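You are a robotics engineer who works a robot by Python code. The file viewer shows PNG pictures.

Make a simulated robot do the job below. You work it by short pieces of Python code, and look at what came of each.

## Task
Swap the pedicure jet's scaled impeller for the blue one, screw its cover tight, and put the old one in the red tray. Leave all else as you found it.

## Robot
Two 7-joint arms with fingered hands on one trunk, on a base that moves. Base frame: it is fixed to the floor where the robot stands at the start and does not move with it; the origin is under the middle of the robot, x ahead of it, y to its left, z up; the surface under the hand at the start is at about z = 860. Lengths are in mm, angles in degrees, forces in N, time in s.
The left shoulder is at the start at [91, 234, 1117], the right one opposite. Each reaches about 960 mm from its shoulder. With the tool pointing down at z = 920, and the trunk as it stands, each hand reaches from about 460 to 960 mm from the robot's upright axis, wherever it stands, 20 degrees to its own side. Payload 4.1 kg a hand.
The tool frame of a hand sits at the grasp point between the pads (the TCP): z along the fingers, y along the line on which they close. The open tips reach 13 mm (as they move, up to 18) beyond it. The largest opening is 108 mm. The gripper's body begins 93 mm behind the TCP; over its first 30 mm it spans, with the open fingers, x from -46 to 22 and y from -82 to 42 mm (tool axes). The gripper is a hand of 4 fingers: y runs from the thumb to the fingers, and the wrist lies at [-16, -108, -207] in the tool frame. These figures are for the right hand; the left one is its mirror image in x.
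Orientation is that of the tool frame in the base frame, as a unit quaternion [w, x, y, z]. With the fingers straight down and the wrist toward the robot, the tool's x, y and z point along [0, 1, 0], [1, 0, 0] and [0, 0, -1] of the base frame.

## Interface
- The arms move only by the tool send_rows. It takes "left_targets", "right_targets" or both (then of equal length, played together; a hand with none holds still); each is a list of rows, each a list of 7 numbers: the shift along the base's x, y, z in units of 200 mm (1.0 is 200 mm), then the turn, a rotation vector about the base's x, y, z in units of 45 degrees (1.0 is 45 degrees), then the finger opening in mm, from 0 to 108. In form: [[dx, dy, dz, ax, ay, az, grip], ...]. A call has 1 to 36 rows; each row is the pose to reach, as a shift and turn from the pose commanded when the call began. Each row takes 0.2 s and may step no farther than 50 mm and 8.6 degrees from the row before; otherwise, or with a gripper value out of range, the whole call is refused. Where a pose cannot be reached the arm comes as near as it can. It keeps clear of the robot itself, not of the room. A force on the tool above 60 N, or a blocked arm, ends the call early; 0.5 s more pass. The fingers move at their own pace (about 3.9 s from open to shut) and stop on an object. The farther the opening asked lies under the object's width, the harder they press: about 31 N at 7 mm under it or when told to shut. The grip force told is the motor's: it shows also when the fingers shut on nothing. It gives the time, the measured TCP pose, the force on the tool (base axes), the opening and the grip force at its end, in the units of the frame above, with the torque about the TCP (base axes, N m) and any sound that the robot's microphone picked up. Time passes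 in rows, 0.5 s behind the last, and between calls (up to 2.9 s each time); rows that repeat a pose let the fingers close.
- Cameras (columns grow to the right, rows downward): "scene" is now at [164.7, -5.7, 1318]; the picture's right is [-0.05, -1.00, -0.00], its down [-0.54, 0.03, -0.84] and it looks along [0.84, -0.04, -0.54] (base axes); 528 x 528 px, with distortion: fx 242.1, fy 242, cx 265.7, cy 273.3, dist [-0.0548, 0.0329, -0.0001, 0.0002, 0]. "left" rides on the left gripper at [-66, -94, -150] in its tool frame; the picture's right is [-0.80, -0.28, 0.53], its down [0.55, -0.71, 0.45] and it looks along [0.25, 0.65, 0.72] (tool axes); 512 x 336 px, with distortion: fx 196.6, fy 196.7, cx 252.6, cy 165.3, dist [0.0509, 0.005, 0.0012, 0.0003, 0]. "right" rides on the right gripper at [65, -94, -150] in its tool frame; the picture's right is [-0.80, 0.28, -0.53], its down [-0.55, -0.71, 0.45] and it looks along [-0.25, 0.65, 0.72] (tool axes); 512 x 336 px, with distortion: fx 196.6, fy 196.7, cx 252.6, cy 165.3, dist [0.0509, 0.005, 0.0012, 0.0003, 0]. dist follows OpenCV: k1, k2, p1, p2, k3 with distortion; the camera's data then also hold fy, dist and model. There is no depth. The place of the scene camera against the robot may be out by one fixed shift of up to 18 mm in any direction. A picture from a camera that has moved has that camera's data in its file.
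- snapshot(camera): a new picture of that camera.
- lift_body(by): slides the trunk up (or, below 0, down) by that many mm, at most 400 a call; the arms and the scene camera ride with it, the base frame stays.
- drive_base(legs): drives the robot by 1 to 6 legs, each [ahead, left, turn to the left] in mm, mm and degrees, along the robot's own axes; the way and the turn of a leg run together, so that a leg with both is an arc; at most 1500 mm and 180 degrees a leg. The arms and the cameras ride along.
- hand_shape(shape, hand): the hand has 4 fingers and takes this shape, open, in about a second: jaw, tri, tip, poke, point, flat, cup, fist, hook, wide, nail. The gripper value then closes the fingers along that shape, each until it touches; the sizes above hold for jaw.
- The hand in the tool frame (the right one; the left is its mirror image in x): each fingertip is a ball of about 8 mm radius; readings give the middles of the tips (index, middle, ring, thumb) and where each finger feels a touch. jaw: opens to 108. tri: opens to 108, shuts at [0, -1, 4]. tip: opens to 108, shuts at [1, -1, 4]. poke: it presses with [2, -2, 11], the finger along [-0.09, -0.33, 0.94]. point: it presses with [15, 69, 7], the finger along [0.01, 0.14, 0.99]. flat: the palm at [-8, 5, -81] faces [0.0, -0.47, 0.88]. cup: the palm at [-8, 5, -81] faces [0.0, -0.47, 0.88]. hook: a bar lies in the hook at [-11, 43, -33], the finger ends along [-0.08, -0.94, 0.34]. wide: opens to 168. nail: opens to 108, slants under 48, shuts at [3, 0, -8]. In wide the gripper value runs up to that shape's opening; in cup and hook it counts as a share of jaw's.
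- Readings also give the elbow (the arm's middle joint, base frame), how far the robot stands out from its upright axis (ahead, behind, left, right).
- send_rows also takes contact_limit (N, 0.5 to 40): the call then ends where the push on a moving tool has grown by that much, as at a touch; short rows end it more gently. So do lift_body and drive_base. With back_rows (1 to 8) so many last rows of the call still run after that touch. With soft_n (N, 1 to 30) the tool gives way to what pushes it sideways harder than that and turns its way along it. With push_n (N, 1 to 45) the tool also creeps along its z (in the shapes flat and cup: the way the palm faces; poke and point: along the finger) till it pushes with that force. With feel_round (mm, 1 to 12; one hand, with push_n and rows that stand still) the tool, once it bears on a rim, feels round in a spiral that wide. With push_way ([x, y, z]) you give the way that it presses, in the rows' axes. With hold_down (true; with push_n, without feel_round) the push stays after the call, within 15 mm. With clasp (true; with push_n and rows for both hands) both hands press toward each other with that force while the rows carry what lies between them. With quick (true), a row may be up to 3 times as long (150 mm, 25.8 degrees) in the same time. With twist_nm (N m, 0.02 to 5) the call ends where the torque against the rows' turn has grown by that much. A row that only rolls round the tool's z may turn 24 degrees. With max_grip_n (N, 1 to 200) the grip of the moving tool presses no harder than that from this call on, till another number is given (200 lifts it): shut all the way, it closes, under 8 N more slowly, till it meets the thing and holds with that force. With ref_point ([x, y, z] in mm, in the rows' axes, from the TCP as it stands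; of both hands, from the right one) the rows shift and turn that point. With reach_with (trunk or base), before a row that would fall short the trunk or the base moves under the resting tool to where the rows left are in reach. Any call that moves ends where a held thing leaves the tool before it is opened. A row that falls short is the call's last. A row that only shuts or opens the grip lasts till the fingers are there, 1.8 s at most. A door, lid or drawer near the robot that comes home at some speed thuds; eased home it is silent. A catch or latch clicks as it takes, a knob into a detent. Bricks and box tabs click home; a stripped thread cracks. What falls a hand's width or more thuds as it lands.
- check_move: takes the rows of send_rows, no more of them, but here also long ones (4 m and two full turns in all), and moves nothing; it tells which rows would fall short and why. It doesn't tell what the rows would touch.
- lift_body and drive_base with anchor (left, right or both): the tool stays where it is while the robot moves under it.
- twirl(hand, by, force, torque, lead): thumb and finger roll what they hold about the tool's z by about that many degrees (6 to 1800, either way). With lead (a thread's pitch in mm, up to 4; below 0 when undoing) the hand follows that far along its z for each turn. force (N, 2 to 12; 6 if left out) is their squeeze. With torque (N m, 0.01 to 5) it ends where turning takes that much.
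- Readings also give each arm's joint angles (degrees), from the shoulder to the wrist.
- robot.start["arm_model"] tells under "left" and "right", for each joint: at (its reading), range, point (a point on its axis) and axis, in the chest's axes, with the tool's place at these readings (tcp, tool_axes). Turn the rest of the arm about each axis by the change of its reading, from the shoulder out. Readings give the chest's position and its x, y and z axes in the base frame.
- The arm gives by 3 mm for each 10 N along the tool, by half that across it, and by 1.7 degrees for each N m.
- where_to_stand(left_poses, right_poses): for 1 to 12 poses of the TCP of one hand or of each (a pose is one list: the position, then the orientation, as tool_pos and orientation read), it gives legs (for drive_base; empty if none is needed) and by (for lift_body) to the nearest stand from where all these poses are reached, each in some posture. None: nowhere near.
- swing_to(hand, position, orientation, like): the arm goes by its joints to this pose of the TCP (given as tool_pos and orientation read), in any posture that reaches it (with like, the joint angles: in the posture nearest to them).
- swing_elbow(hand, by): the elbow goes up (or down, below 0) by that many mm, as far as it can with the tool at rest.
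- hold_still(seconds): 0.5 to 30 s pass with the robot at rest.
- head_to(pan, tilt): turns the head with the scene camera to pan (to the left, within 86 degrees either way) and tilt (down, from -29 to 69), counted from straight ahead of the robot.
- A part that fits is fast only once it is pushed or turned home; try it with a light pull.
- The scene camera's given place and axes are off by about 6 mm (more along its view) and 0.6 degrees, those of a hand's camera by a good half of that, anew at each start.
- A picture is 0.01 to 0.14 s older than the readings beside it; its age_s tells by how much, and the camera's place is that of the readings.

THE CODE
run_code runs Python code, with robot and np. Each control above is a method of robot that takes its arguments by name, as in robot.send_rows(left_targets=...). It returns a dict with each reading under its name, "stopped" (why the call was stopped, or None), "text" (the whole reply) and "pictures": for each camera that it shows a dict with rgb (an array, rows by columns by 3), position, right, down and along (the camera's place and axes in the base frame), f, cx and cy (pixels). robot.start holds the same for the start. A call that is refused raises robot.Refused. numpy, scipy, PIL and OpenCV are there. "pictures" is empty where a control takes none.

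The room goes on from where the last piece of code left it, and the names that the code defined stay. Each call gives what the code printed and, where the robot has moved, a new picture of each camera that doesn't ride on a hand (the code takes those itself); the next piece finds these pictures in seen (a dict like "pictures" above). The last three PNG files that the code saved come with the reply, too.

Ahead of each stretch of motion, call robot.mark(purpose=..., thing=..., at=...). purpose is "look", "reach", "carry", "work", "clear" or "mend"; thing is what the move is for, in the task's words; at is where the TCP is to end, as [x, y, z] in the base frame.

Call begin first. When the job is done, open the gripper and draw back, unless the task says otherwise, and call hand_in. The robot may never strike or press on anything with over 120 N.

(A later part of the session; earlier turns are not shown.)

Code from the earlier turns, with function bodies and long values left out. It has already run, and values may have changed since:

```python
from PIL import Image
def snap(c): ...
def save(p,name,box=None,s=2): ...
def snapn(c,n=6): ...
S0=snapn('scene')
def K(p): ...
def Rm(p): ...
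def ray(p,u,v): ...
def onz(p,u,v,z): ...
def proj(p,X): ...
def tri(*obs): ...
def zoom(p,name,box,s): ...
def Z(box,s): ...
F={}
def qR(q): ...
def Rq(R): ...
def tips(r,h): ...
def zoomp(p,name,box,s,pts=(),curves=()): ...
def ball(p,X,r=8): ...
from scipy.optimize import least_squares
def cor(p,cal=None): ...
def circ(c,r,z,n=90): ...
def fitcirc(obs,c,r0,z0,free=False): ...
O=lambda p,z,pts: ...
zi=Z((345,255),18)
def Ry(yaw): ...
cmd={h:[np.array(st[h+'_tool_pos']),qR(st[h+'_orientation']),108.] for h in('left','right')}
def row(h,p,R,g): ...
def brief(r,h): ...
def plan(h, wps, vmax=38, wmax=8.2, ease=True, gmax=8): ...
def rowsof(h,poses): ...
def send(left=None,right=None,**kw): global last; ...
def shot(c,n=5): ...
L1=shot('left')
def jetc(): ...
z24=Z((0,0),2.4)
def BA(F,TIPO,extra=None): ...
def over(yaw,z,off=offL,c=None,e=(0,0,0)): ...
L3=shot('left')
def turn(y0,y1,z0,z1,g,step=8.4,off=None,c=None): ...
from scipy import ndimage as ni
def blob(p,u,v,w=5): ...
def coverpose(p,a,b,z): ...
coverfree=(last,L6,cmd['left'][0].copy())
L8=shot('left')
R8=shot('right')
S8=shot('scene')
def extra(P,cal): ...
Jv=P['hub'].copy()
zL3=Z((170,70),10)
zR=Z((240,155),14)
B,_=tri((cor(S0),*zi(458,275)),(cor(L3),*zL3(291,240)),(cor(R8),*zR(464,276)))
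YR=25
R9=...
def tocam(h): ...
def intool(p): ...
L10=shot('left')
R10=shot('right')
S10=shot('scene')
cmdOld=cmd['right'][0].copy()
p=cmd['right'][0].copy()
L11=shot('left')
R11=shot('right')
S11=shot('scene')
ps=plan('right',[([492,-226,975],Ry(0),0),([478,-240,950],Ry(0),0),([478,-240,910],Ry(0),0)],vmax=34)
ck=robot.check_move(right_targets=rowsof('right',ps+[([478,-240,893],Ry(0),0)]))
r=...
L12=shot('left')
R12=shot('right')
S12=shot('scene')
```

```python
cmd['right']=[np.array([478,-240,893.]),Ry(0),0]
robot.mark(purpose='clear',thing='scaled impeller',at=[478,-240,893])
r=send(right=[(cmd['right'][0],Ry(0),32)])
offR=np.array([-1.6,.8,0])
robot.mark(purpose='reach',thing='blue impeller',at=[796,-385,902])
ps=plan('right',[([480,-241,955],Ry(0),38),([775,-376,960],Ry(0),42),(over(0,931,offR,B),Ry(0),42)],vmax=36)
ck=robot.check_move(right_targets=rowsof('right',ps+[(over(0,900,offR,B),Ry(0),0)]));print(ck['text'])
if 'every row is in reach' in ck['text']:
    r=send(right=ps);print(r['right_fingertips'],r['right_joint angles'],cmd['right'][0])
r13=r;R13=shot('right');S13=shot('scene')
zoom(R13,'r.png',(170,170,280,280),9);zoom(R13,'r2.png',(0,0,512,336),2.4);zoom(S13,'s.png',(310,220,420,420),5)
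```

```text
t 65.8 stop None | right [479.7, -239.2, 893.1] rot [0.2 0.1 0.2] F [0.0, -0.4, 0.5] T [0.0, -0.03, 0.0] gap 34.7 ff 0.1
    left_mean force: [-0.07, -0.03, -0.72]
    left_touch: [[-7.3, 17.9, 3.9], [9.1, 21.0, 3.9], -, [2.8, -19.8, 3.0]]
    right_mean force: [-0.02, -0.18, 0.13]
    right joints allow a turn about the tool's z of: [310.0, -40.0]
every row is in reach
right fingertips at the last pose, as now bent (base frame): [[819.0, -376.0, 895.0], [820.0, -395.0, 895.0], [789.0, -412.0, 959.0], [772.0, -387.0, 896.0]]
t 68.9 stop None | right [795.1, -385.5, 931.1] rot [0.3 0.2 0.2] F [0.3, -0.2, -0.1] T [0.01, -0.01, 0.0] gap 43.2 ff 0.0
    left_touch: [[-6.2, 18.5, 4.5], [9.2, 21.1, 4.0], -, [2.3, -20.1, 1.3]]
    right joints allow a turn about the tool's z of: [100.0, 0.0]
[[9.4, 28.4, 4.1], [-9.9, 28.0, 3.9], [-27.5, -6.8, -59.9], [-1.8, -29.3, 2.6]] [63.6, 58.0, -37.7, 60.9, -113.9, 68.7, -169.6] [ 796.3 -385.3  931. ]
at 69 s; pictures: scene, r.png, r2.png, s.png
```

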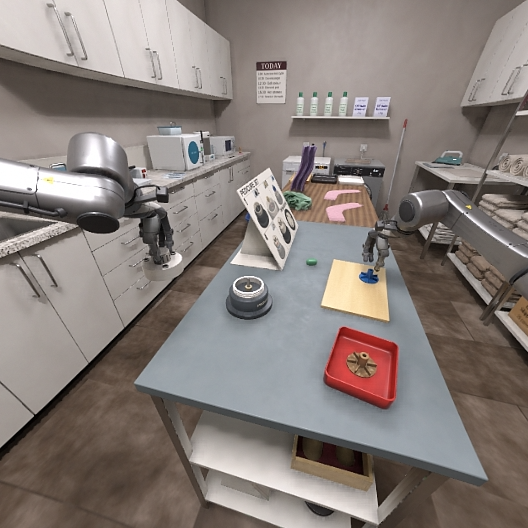

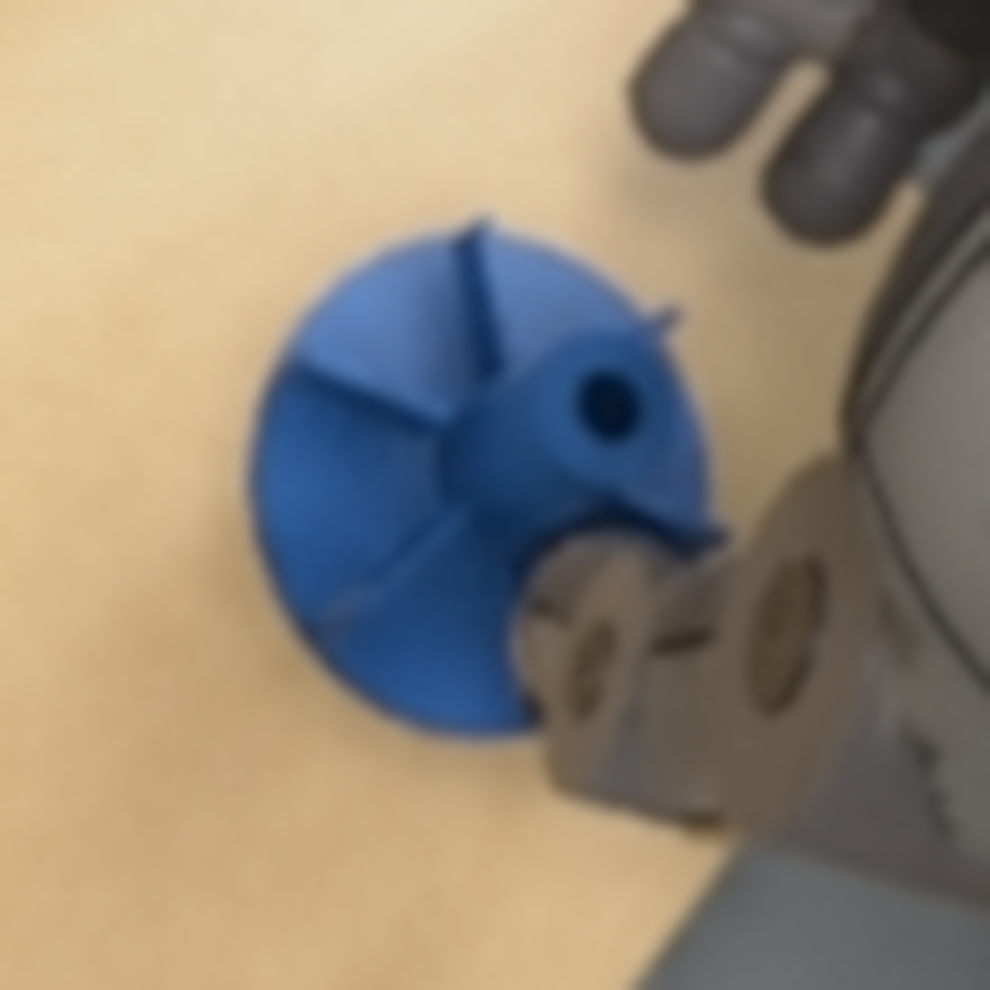

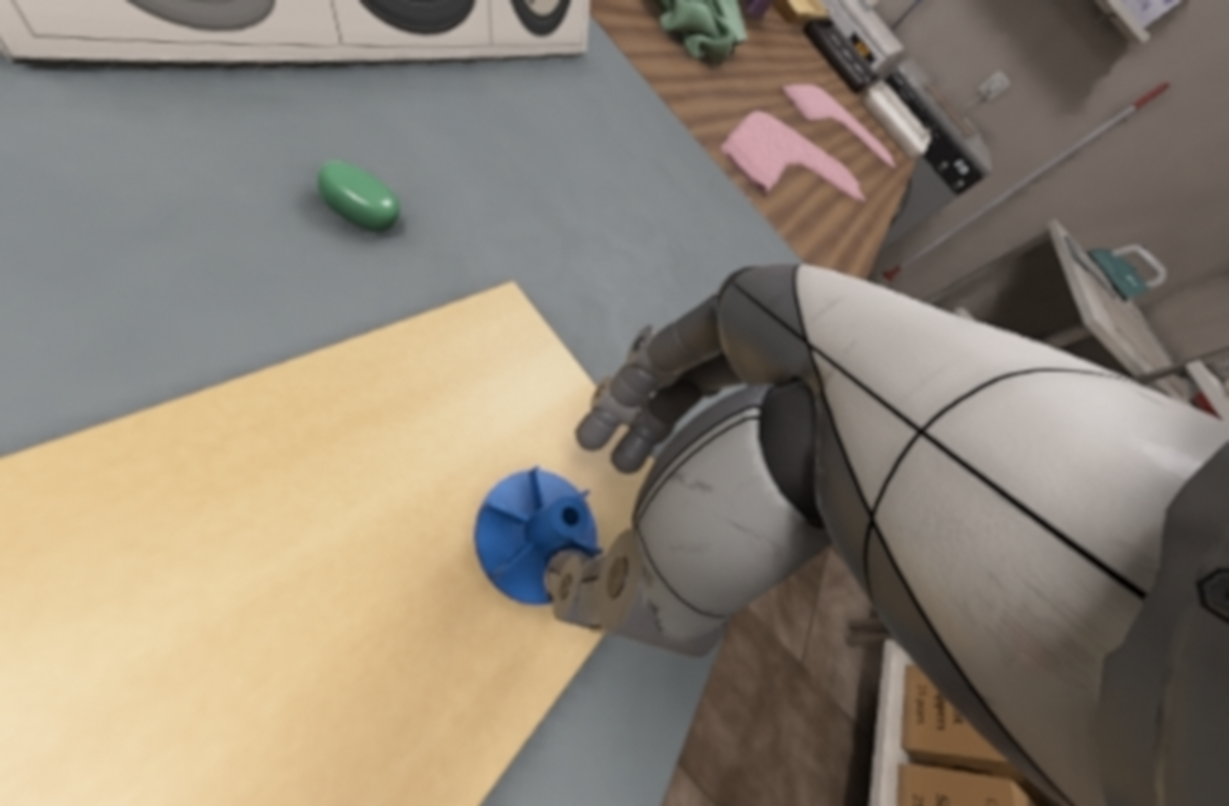

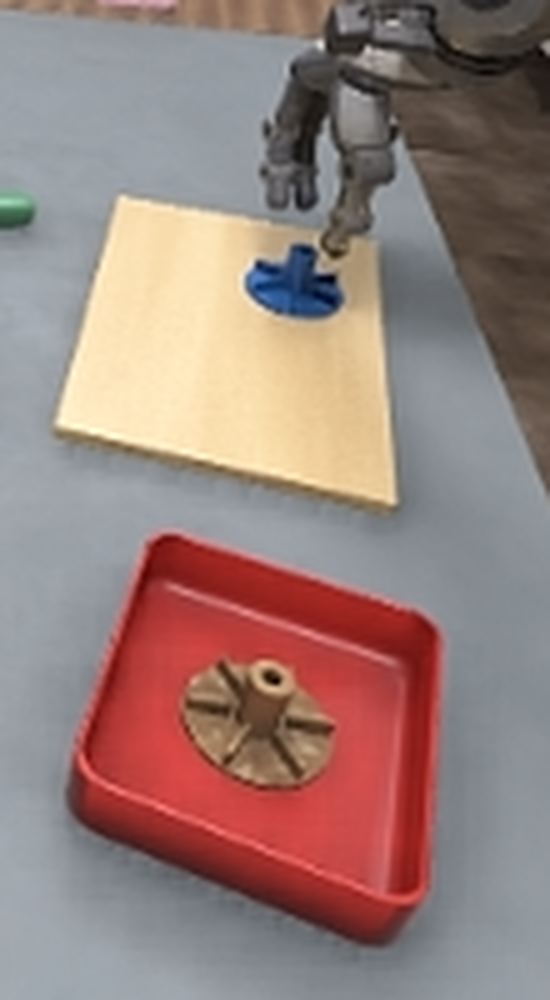

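```python
z9=Z((170,170),9);z8=Z((170,170),8)
def edgefit(q,c,r,z,feat,sign=0,w=2.5,free=(0,1),keep=None,n=120,minG=4,ret=False):
    # q: calibrated picture; circle about z axis of q's frame
    x=np.array([c[0],c[1],z,r],float);t=np.linspace(0,2*np.pi,n,endpoint=False)
    if keep: t=t[[keep(np.degrees(a)) for a in t]]
    C=lambda x,dr=0:np.c_[x[0]+(x[3]+dr)*np.cos(t),x[1]+(x[3]+dr)*np.sin(t),np.full(len(t),x[2])]
    for it in range(3):
        u=proj(q,C(x));t+=.01;tg=proj(q,C(x))-u;t-=.01;N=np.c_[tg[:,1],-tg[:,0]];N/=np.linalg.norm(N,axis=1)[:,None]
        N*=np.sign(((proj(q,C(x,.1))-u)*N).sum(1))[:,None]
        s=np.arange(-w,w+.01,.1);Pp=u[:,None]+s[None,:,None]*N[:,None]
        a=ni.map_coordinates(feat,[Pp[...,1],Pp[...,0]],order=3,mode='nearest');g=ni.gaussian_filter1d(a,4,axis=1,order=1,mode='nearest')*10
        g=abs(g) if sign==0 else g*sign;k=g.argmax(1);ok=(g.max(1)>minG)&(k>1)&(k<len(s)-2)&(u[:,0]>2)&(u[:,0]<feat.shape[1]-3)&(u[:,1]>2);E=u+s[k][:,None]*N
        def res(y):
            xx=x.copy();xx[list(free)]=y;return (((proj(q,C(xx))-E)*N).sum(1))[ok]
        so=least_squares(res,x[list(free)],loss='cauchy',f_scale=.25);x[list(free)]=so.x
    return x.round(2).tolist(),int(ok.sum()),round(float(np.median(abs(so.fun))),2)
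gray=lambda p:p['rgb'].astype(float).mean(2)
rb=lambda p:p['rgb'][...,0].astype(float)-p['rgb'][...,2]
print('neck in R9',edgefit(intool(R9),(0,-2),35.1,50,gray(R9),1,free=(0,1,2)))
print('neck in R10',edgefit(intool(R10),(-1,1),35.1,21,gray(R10),1,free=(0,1,2)))
print('neck in R11',edgefit(intool(R11),(-1,1),35.1,71,gray(R11),1,free=(0,1,2)))
print('disc R9',edgefit(intool(R9),(0,-2),31,54,rb(R9),-1,free=(0,1,2)))
print('disc R10',edgefit(intool(R10),(-1,1),31,25,rb(R10),-1,free=(0,1,2)))
print('disc R13',edgefit(intool(R13),(-3,3),31,55,rb(R13),1,free=(0,1,2),w=4))
for z in(23,25,27,29): print(onz(intool(R13),*z9(610,406),z))
print(onz(intool(R9),*z9(572,425),25.5),onz(intool(R10),*z8(660,300),-3.7))
print(tri((cor(S0),*zi(458,275)),(cor(L3),*zL3(291,240)),(cor(R8),*zR(464,276)),(cor(R13),*z9(610,406))))
print(tri(*[(cor(p),u,v) for p,u,v in F['b2']+[(R13,*z24(515,281)),(R12,*z24(768,177))]]),tri(*[(cor(p),u,v) for p,u,v in F['b1']+[(R12,*z24(619,228))]]))
```

```text
neck in R9 ([1.22, -3.44, 45.82, 35.1], 108, 0.1)
neck in R10 ([-0.9, -0.58, 17.87, 35.1], 113, 0.11)
neck in R11 ([-0.11, -0.23, 69.46, 35.1], 93, 0.1)
disc R9 ([0.97, -3.32, 50.35, 31.0], 100, 0.11)
disc R10 ([-0.67, -0.88, 20.85, 31.0], 83, 0.19)
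disc R13 ([-3.43, 2.35, 53.78, 31.0], 102, 0.18)
[-2.8  1.4 23. ]
[-3.5  2.4 25. ]
[-4.3  3.4 27. ]
[-5.1  4.5 29. ]
[-0.3 -1.7 25.5] [-3.5  1.5 -3.7]
(array([ 796.7, -386.3,  907.6]), [array([-0.3,  0.3]), array([-0.1, -0.2]), array([ 0.1, -0.1]), array([0.5, 0.2])])
(array([ 929.2, -310.8,  874.6]), [array([-0.9,  0.1]), array([ 0. , -0.1]), array([1.1, 0.1]), array([ 0.3, -0.1])]) (array([ 673.2, -200.9,  871.8]), [array([-0.4, -0.3]), array([-0.1, -0.1]), array([0.4, 0.6])])
at 69 s; pictures: none, as the robot has not moved
```

```python
robot.mark(purpose='reach',thing='blue impeller',at=[797,-386,903])
p=cmd['right'][0]+Ry(0).apply([-.4,.7,28.3])
r=send(right=plan('right',[(p,Ry(0),32)],vmax=14)+[(p,Ry(0),0)]*2,max_grip_n=16)
print(r['right_fingertips'],cmd['right'][0])
R14=shot('right');print('disc R14',edgefit(intool(R14),(-2,0),31,24,rb(R14),1,free=(0,1,2),w=4))
zoom(R14,'r.png',(170,170,280,290),8)
if not r['stopped'] and 5<r['right_finger_gap']<14:
    robot.mark(purpose='carry',thing='blue impeller',at=[697,0,953])
    q=cmdOld+[0,0,38]
    ps=plan('right',[(p+[-2,2,35],Ry(0),0),([740,-170,1003],Ry(10),0),(q+[0,-4,14],Ry(YR),0),(q,Ry(YR),0)],vmax=32)
    ck=robot.check_move(right_targets=rowsof('right',ps+[(cmdOld,Ry(YR),0)]));print(ck['text'])
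    if 'every row is in reach' in ck['text']:
        r=send(right=ps);print(r['right_fingertips'],r['right_joint angles'],cmd['right'][0])
        r15=r;L15=shot('left');R15=shot('right');S15=shot('scene')
        Image.fromarray(np.hstack([zoomp(x,None,(165,170,280,290),5) for x in(R14,R15)])).save('r.png')
        zoom(L15,'l.png',(370,10,512,190),5);zoom(S15,'s.png',(215,235,285,325),11)
```

```text
t 72.1 stop None | right [795.4, -386.6, 902.5] rot [0.2 0.1 0.2] F [-0.6, 0.0, -0.9] T [0.02, -0.01, -0.04] gap 9.3 ff 11.0
    left_mean force: [0.32, -0.11, -0.36]
    left_touch: [[-6.6, 17.7, 4.1], [8.8, 21.1, 5.1], -, [3.2, -20.2, 2.1]]
    right_mean force: [0.11, 0.03, 0.21]
    right_touch: [[3.4, 3.7, 3.7], [-8.3, 6.9, 4.9], -, [-1.0, -9.4, 3.2]]
    right joints allow a turn about the tool's z of: [100.0, 0.0]
[[9.5, 6.3, 3.5], [-10.0, 12.2, 4.1], [-26.3, -6.8, -66.9], [0.2, -15.2, 3.1]] [ 797.  -385.7  902.7]
disc R14 ([-3.25, -2.39, 25.7, 31.0], 90, 0.15)
every row is in reach
right fingertips at the last pose, as now bent (base frame): [[698.0, 12.0, 948.0], [712.0, -3.0, 948.0], [702.0, -26.0, 1019.0], [683.0, -5.0, 949.0]]
t 76.5 stop None | right [696.3, -0.4, 987.9] rot [ 0.2  0.  25.1] F [-0.5, -0.3, 0.2] T [0.0, -0.04, 0.04] gap 8.2 ff 15.9
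    left_touch: [[-7.0, 17.7, 4.0], [7.7, 19.4, 3.1], -, [3.2, -20.2, 1.6]]
    right_touch: [[3.5, 2.8, 2.9], [-7.7, 8.6, 3.7], -, [-0.8, -7.1, 2.7]]
    right joints allow a turn about the tool's z of: [120.0, -10.0]
[[9.0, 3.1, 2.5], [-9.0, 13.6, 3.8], [-27.3, -3.6, -70.1], [0.0, -13.5, 2.4]] [77.5, 35.1, -44.8, 82.2, -119.5, 81.5, -149.8] [697.2   0.4 990.8]
at 77 s; pictures: scene, r.png, l.png, s.png
```

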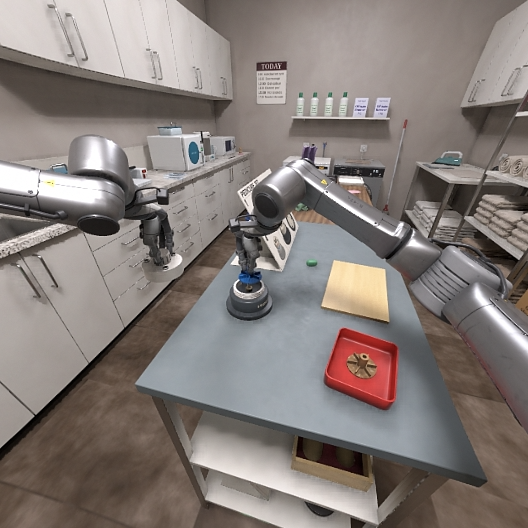

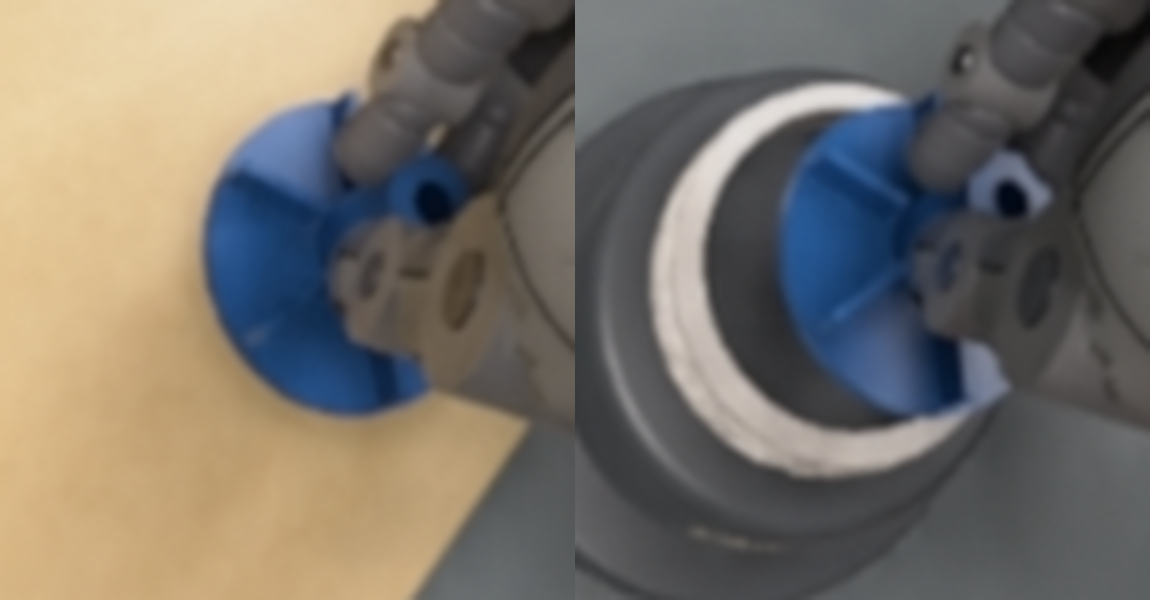

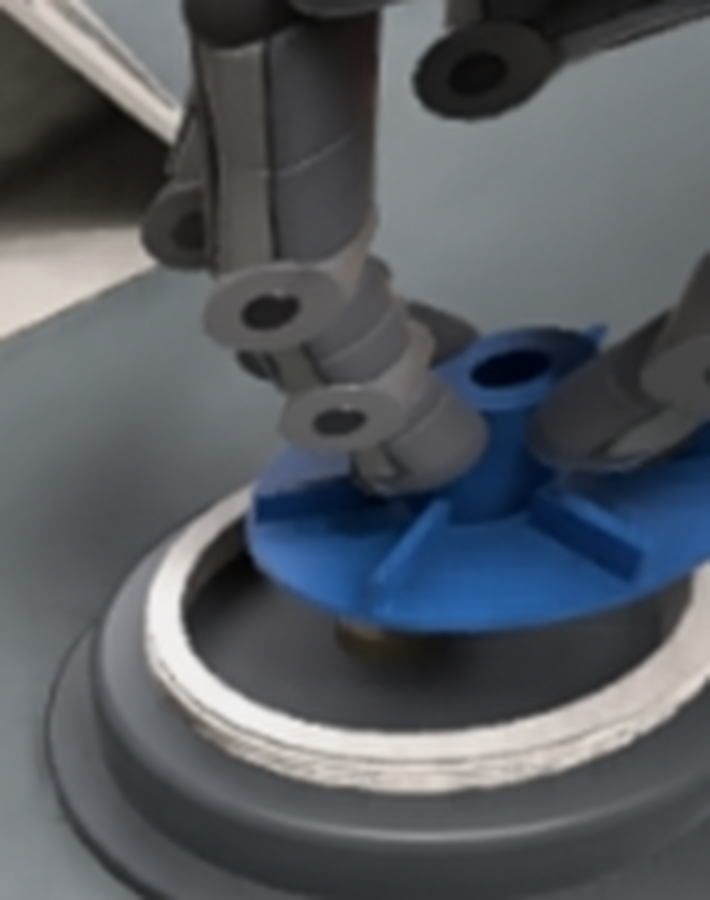

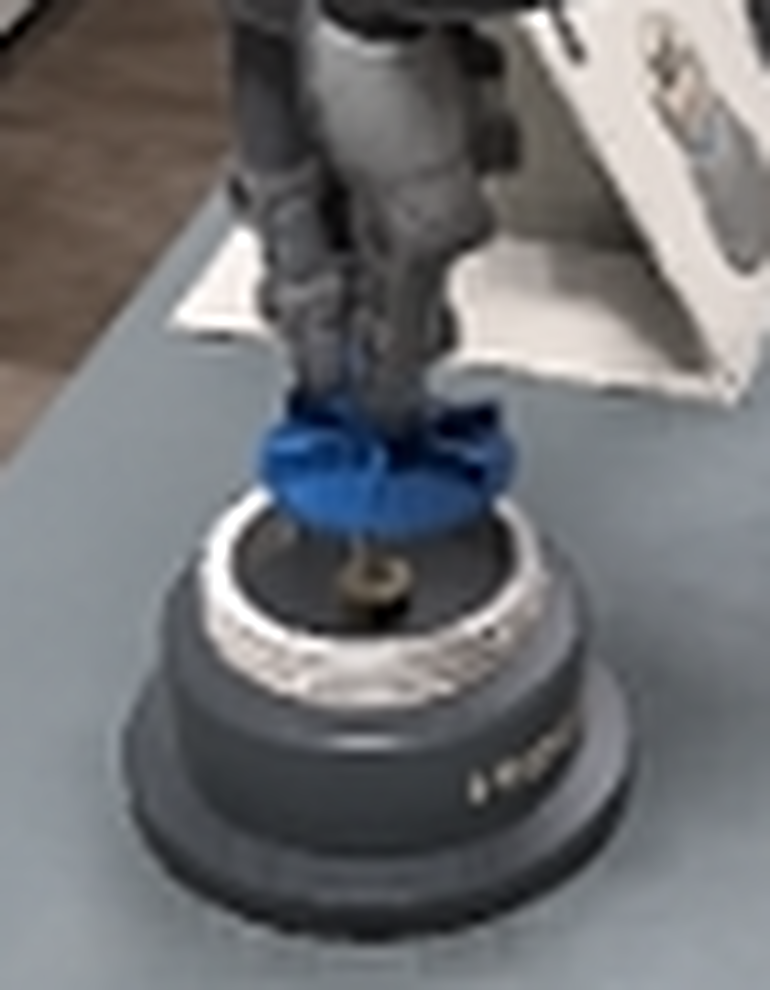

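```python
def onjet(p,verbose=True):
    q=cor(p)
    x,n,e=edgefit(q,Jv,35.3,932.3,gray(p),1,free=(0,1),w=3,minG=25)
    d=np.array([x[0]-Jv[0],x[1]-Jv[1],0]);q['position']=q['position']-d
    if verbose: print(p['cam'],d,n,e)
    return q
Q10=[onjet(p) for p in(L10,R10,S10)];Q11=[onjet(p) for p in(L11,R11,S11)];Q15=[onjet(p) for p in(L15,R15,S15)];Q12=[onjet(p) for p in(L12,S12)]
z6=Z((370,50),6);z5=Z((370,10),5)
print('old hub on pin',tri((Q10[0],*z6(523,366)),(Q10[1],*z8(660,300))))
print('old hub lifted',tri((Q11[0],*z5(506,296)),(Q11[1],*Z((170,160),8)(657,381))))
for z in(944,946,948,950): print('pin top',onz(Q12[0],*z6(497,402),z))
print('blue hub',tri((Q15[0],*z5(511,367)),(Q15[1],*Z((165,170),5)(1009-575,198))))
zoom(R15,'r.png',(195,180,270,260),12);zoom(L15,'l.png',(410,60,512,145),11);zoom(S15,'s.png',(230,260,270,300),22)
```

```text
left [-0.6  1.7  0. ] 84 0.1
right [-3.1  1.   0. ] 74 0.1
scene [-1.6 -0.2  0. ] 103 0.1
left [-0.5  1.8  0. ] 81 0.09
right [-2.6  2.6  0. ] 75 0.1
scene [-1.6 -0.3  0. ] 119 0.1
left [1.5 0.6 0. ] 83 0.1
right [-3.3  1.7  0. ] 83 0.11
scene [-1.4 -0.4  0. ] 95 0.1
left [0.6 1.6 0. ] 120 0.1
scene [-1.9 -0.2  0. ] 120 0.1
old hub on pin (array([699.3,  -0.3, 958.5]), [array([0. , 0.3]), array([ 0.3, -0.1])])
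old hub lifted (array([ 699.2,   -1.2, 1009.4]), [array([-0.1, -0.2]), array([-0.2,  0.1])])
pin top [703.2  -4.1 944. ]
pin top [702.2  -3.  946. ]
pin top [701.3  -1.8 948. ]
pin top [700.3  -0.7 950. ]
blue hub (array([696.8,  -3.3, 993.8]), [array([0.2, 0.5]), array([ 0.4, -0.2])])
at 77 s; pictures: r.png, l.png, s.png
```

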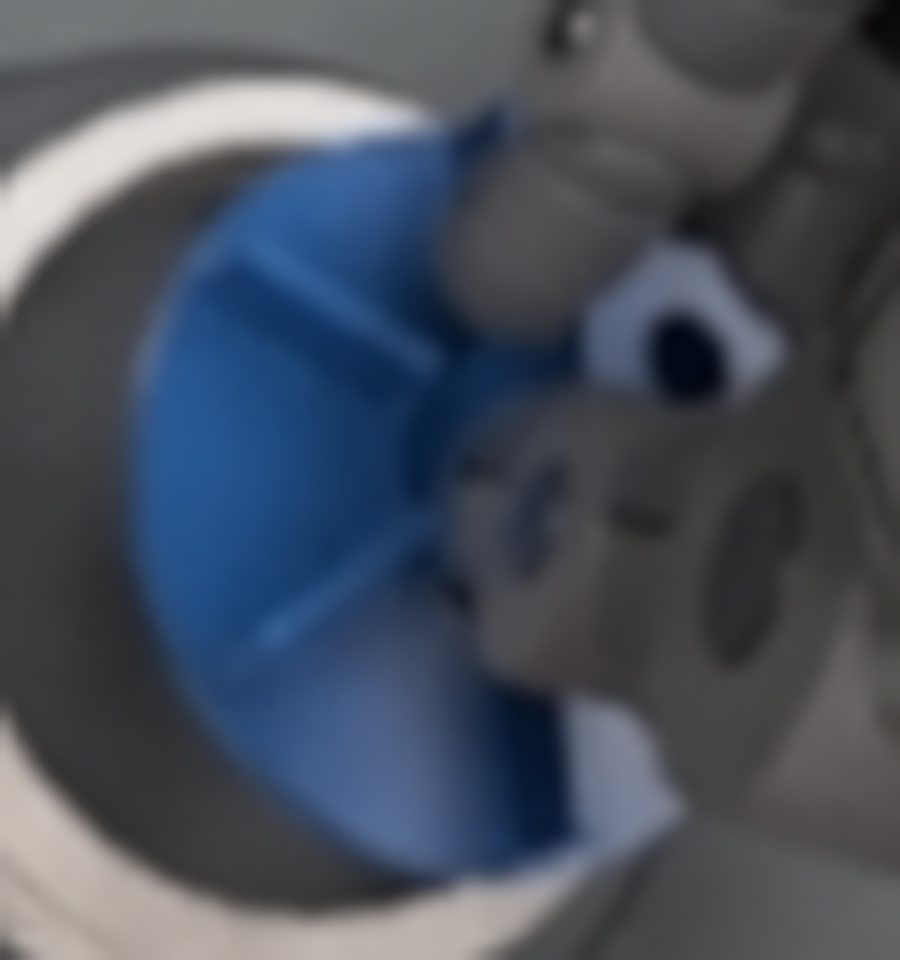

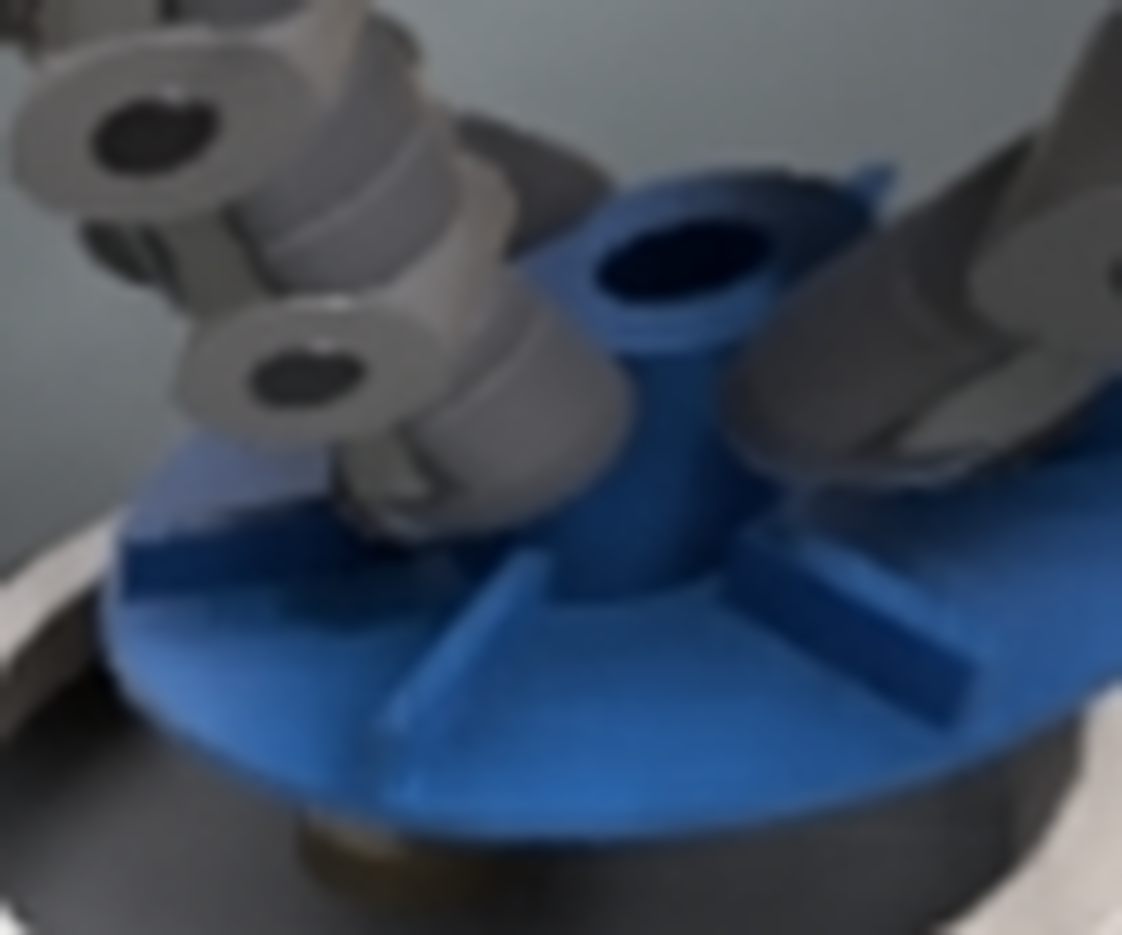

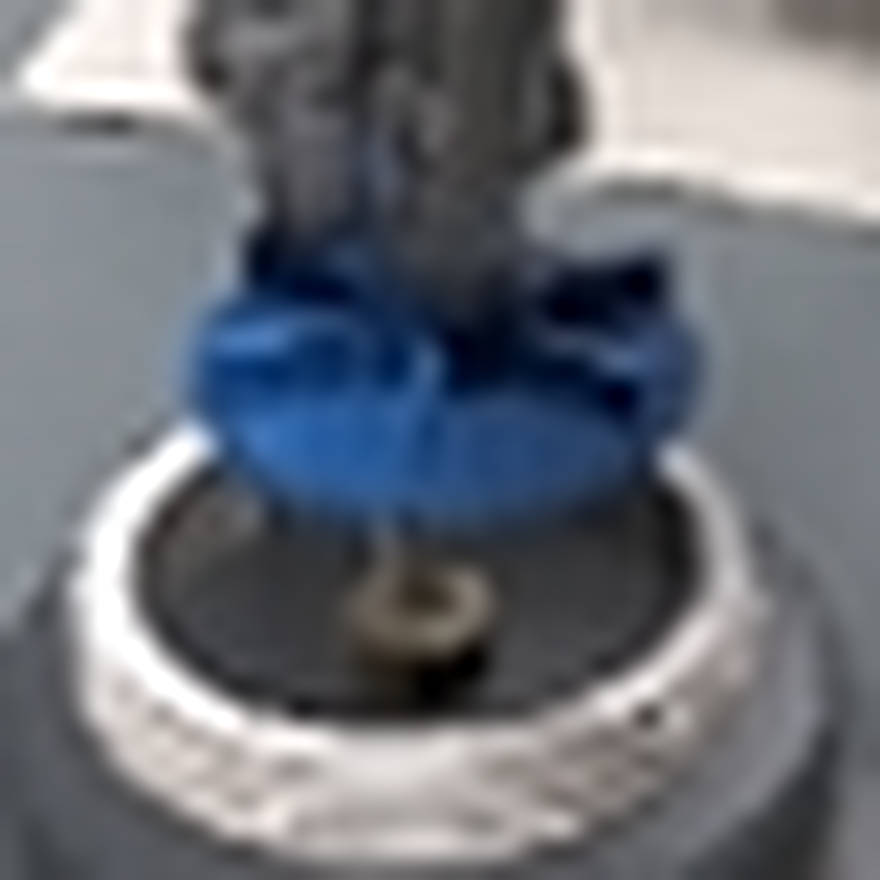

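```python
def discfit(Q,x0,sgn,r=31.2,tilt=False,w=2.5):
    t=np.linspace(0,2*np.pi,150,endpoint=False);x=np.r_[x0,0,0,r]
    def C(x,dr=0,dt=0):
        a=(x[5]+dr)*np.cos(t+dt);b=(x[5]+dr)*np.sin(t+dt);return np.c_[x[0]+a,x[1]+b,x[2]+x[3]*a+x[4]*b]
    fr=[0,1,2,3,4,5] if tilt else [0,1,2,5]
    for it in range(4):
        D=[]
        for q in Q:
            f=rb(q)*sgn;u=proj(q,C(x));tg=proj(q,C(x,0,.01))-u;N=np.c_[tg[:,1],-tg[:,0]];N/=np.linalg.norm(N,axis=1)[:,None];N*=np.sign(((proj(q,C(x,.1))-u)*N).sum(1))[:,None]
            s=np.arange(-w,w+.01,.1);Pp=u[:,None]+s[None,:,None]*N[:,None]
            a=ni.map_coordinates(f,[Pp[...,1],Pp[...,0]],order=3,mode='nearest');g=ni.gaussian_filter1d(a,5,axis=1,order=1,mode='nearest')*10
            k=g.argmax(1);ok=(g.max(1)>8)&(k>1)&(k<len(s)-2)&(u[:,0]<f.shape[1]-3);D.append((q,u+s[k][:,None]*N,N,ok))
        def res(y):
            xx=x.copy();xx[fr]=y;return np.concatenate([(((proj(q,C(xx))-E)*N).sum(1))[ok] for q,E,N,ok in D])
        so=least_squares(res,x[fr],loss='cauchy',f_scale=.3);x[fr]=so.x
    return x.round(2).tolist(),[int(d[3].sum()) for d in D],round(float(np.median(abs(so.fun))),2)
for tl_ in(False,True):
    print('old on pin',discfit(Q10,[699.6,0,929],-1,tilt=tl_))
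    print('old lifted',discfit(Q11,[699.6,0,979],-1,tilt=tl_))
    print('blue',discfit(Q15,[697,-3,964],1,tilt=tl_))
print('blue hub',tri((Q15[0],*Z((410,60),11)(683,260)),(Q15[1],*Z((195,180),12)(686,357))))
```

```text
old on pin ([699.26, 0.54, 929.11, 0.0, 0.0, 30.99], [79, 97, 99], 0.2)
old lifted ([698.87, -0.84, 978.62, 0.0, 0.0, 30.73], [68, 92, 95], 0.21)
blue ([696.34, -3.98, 961.91, 0.0, 0.0, 30.63], [76, 87, 125], 0.2)
old on pin ([699.34, 0.62, 928.97, 0.01, 0.02, 30.93], [79, 96, 99], 0.19)
old lifted ([699.38, -0.95, 979.75, 0.08, -0.02, 30.75], [74, 97, 87], 0.19)
blue ([696.22, -3.7, 961.23, -0.01, 0.04, 30.48], [83, 85, 127], 0.19)
blue hub (array([697.1,  -3.6, 993.3]), [array([0.1, 0.3]), array([ 0.3, -0.1])])
at 77 s; pictures: none, as the robot has not moved
```

```python
robot.mark(purpose='carry',thing='blue impeller',at=[700,4,954])
p=cmd['right'][0]+[3.0,4.2,0]
ps=[(p+[-.7,-1,-1],Ry(YR),0)]+[(p+[0,0,-dz],Ry(YR),0) for dz in(2.5,4.5,6.5,8.5,11,14,18,22,26,29,31.5,33.5,35.5,37.5,39.5)]
r=send(right=ps,contact_limit=4);print(r['right_fingertips'])
r16=r;L16=shot('left');R16=shot('right');S16=shot('scene')
zoom(L16,'l.png',(370,50,512,190),6);zoom(R16,'r.png',(170,170,280,290),8);zoom(S16,'s.png',(215,245,285,325),11)
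```

```text
t 80.2 stop None | right [698.4, 5.8, 951.7] rot [ 0.2  0.  25.1] F [-0.5, -0.6, 0.9] T [0.03, 0.0, -0.01] gap 9.7 ff 15.8
    left_touch: [[-7.7, 18.1, 3.8], [7.8, 20.1, 2.7], -, [1.7, -20.3, 2.0]]
    right_touch: [[4.0, 1.4, 2.9], [-9.3, 7.1, 3.2], -, [-2.3, -8.9, 3.0]]
    right joints allow a turn about the tool's z of: [130.0, -10.0]
[[9.0, 3.1, 2.5], [-9.7, 12.0, 2.9], [-27.3, -3.6, -70.1], [-0.1, -15.1, 3.8]]
at 80 s; pictures: scene, l.png, r.png, s.png
```

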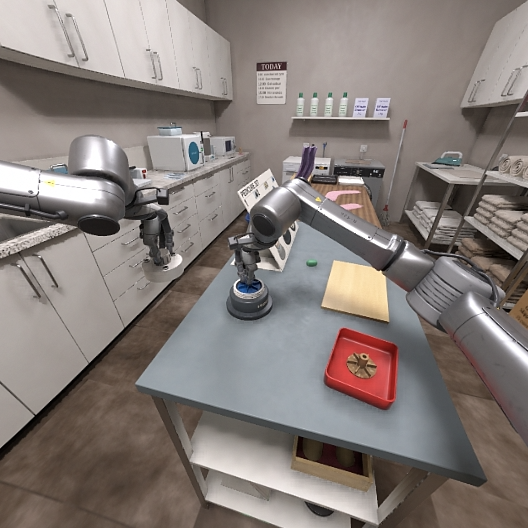

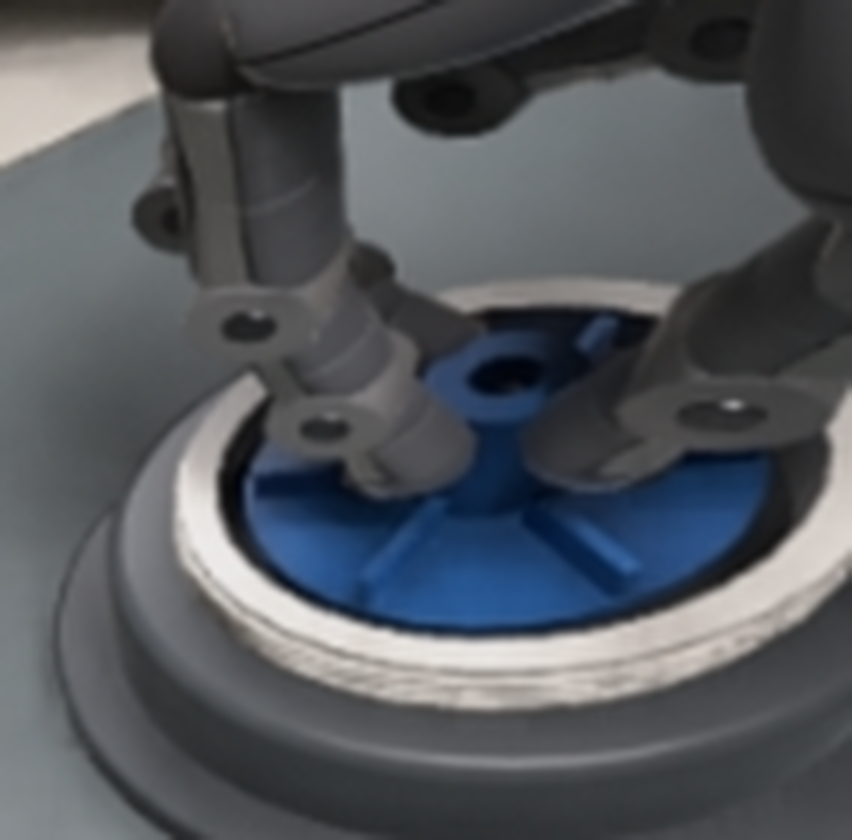

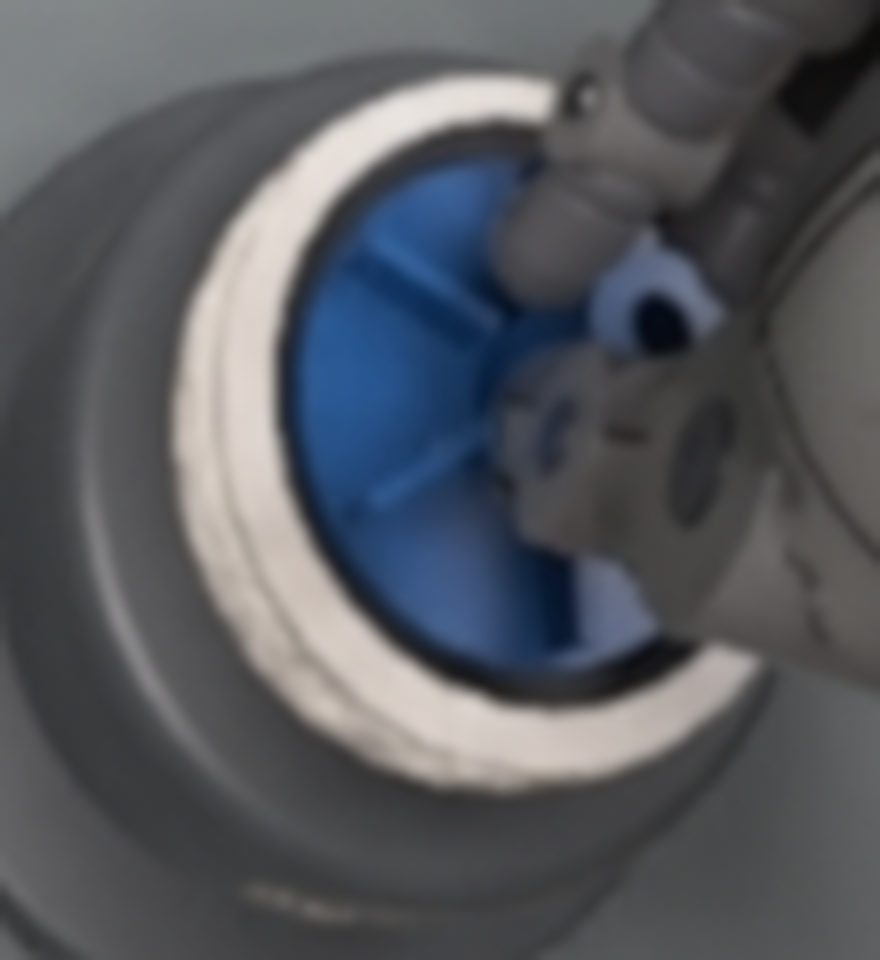

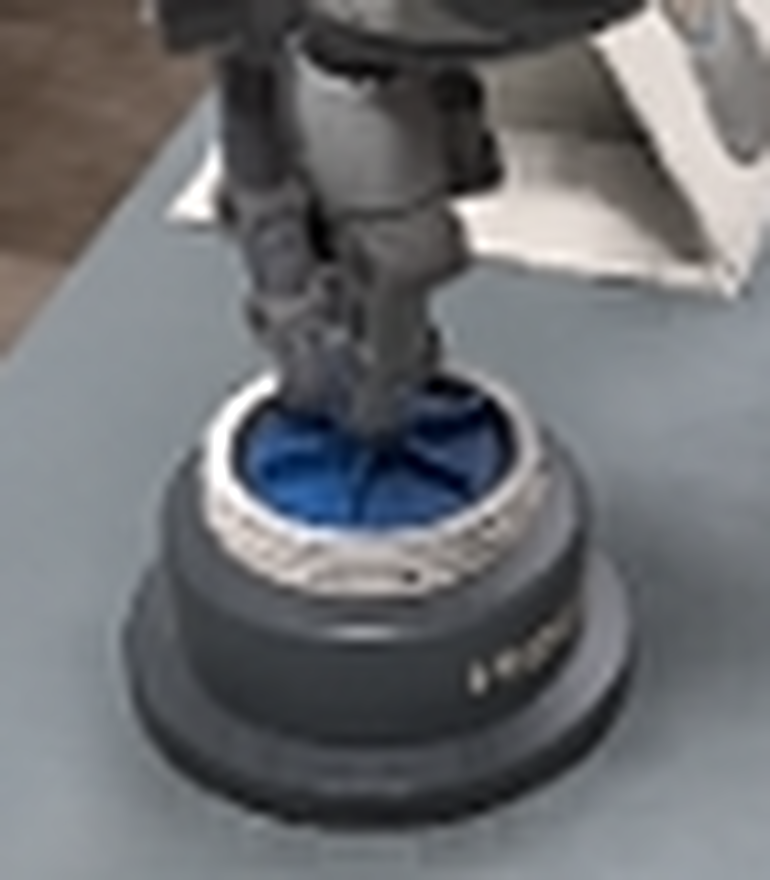

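```python
robot.mark(purpose='work',thing='blue impeller',at=[700,4,950])
p=cmd['right'][0].copy()
r=send(right=[(p+[0,-.4,-dz],Ry(YR),0) for dz in(1,2,3,4,5)],contact_limit=5);print(r['right_fingertips'])
L17=shot('left');R17=shot('right');S17=shot('scene');Q17=[onjet(p) for p in(L17,R17,S17)]
print('blue',discfit(Q17,[699.5,0,928],1))
zoom(L17,'l.png',(370,50,512,190),6);zoom(R17,'r.png',(170,170,280,290),8)
```

```text
t 81.8 stop stopped in row 5 (right hand): the force on the tool changed by as much as was asked; the commanded pose now lies on the row's line, as far along as the tool got | right [698.3, 5.6, 951.5] rot [ 0.2 -0.2 25.1] F [-0.7, 0.0, 2.6] T [0.03, 0.01, 0.02] gap 8.9 ff 16.4
    left_touch: [[-6.8, 18.4, 3.5], [7.8, 19.9, 2.3], -, [2.6, -20.4, 1.7]]
    right_touch: [[3.1, 2.8, 3.8], [-7.4, 7.1, 3.5], -, [-1.4, -8.4, 2.1]]
    right joints allow a turn about the tool's z of: [130.0, -10.0]
    stopped in row 5 (right hand): the force on the tool changed by as much as was asked; the commanded pose now lies on the row's line, as far along as the tool got
[[9.2, 3.9, 3.7], [-9.7, 12.0, 2.9], [-27.3, -3.6, -70.1], [-0.1, -13.9, 2.1]]
left [1.5 0.5 0. ] 91 0.11
right [-2.   2.7  0. ] 73 0.09
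scene [-1.7 -0.3  0. ] 100 0.1
blue ([700.03, 0.38, 927.69, 0.0, 0.0, 31.21], [97, 94, 129], 0.2)
at 82 s; pictures: scene, l.png, r.png
```

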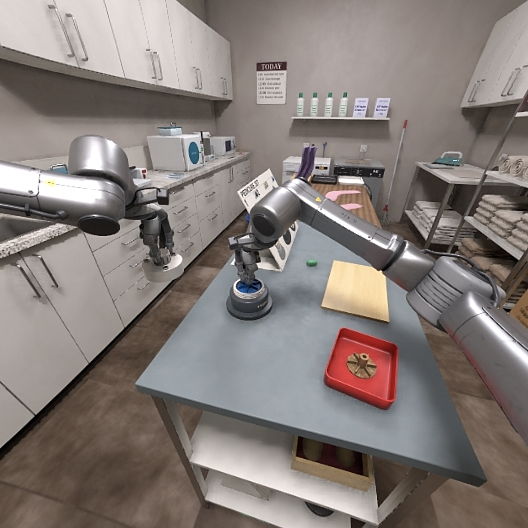

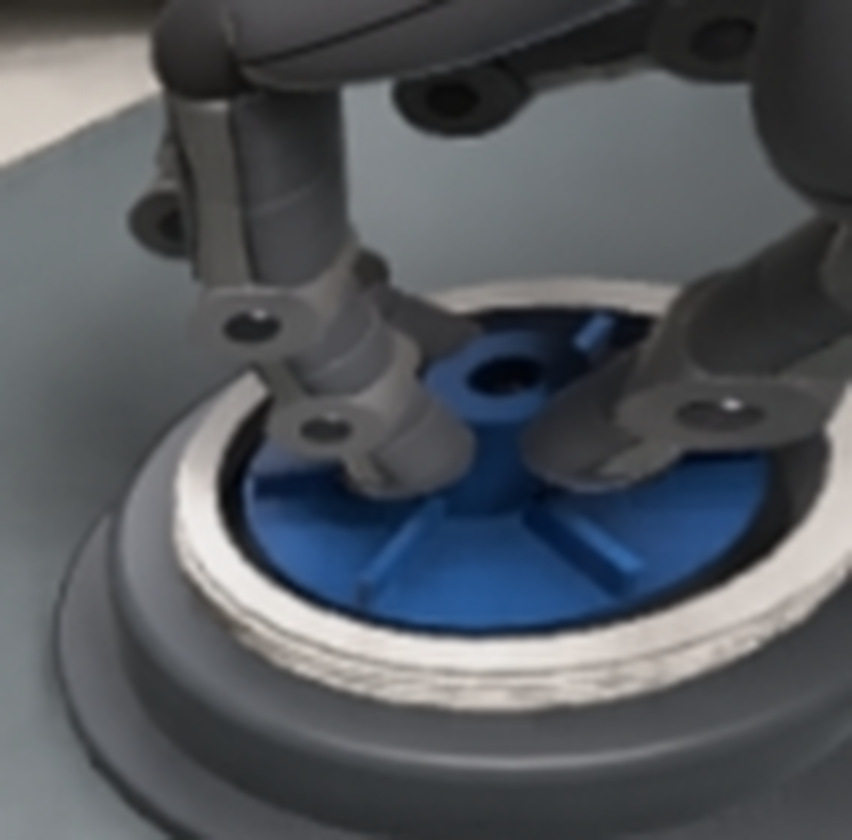

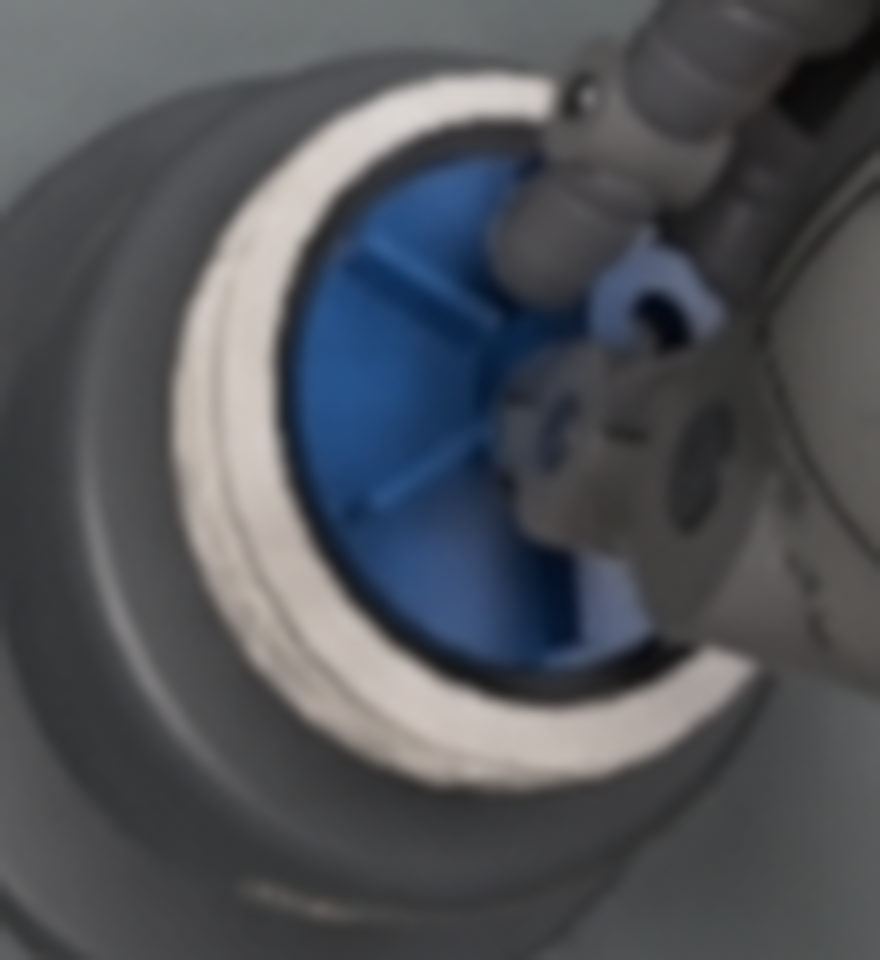

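```python
cmd['right']=[np.array([700.2,4.3,950.8]),Ry(YR),0]
robot.mark(purpose='clear',thing='blue impeller',at=[605,-290,1055])
p=cmd['right'][0].copy()
ps=[(p,Ry(YR),38)];g0=cmd['right'][2];cmd['right'][2]=38
ps+=plan('right',[(p+[-1,-3,48],Ry(YR),46),([605,-290,1055],Ry(22),80)],vmax=34);cmd['right'][2]=g0
ck=robot.check_move(right_targets=rowsof('right',ps));print(ck['text'])
if 'every row is in reach' in ck['text']: r=send(right=ps)
L18=shot('left');R18=shot('right');S18=shot('scene');Q18=[onjet(p) for p in(L18,R18,S18)]
print('blue',discfit(Q18,[699.5,0,928],1));print('old',discfit([onjet(p) for p in(L8,R8,S8)],[699.5,0,928],-1))
Image.fromarray(np.hstack([zoomp(x,None,(390,80,512,180),5) for x in(L8,L18)])).save('l.png')
Image.fromarray(np.hstack([zoomp(x,None,(200,150,340,290),4) for x in(coverfree[1],L18)])).save('l2.png')
zoom(R18,'r.png',(60,10,200,140),6)
```

```text
every row is in reach
right fingertips at the last pose, as now bent (base frame): [[605.0, -280.0, 1051.0], [619.0, -294.0, 1052.0], [611.0, -316.0, 1126.0], [592.0, -295.0, 1053.0]]
t 85.9 stop None | right [604.9, -290.0, 1057.1] rot [-0.1 -0.1 22.3] F [-0.4, 0.5, -1.8] T [0.01, -0.03, 0.01] gap 79.8 ff 0.1
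    left_touch: [[-7.8, 17.7, 3.4], [6.5, 20.3, 3.4], -, [2.3, -20.4, 2.2]]
    right joints allow a turn about the tool's z of: [350.0, 0.0]
left [-1.4  0.9  0. ] 120 0.11
right [-2.1 -1.6  0. ] 116 0.35
scene [-2.9 -0.2  0. ] 120 0.1
blue ([699.77, 0.66, 928.53, 0.0, 0.0, 30.85], [148, 140, 138], 0.2)
left [ 0.6 -0.1  0. ] 120 0.1
right [-1.4 -0.   0. ] 91 0.11
scene [-1.9 -0.4  0. ] 120 0.1
old ([699.78, 0.51, 928.27, 0.0, 0.0, 31.13], [144, 113, 135], 0.2)
at 86 s; pictures: scene, l.png, l2.png, r.png
```

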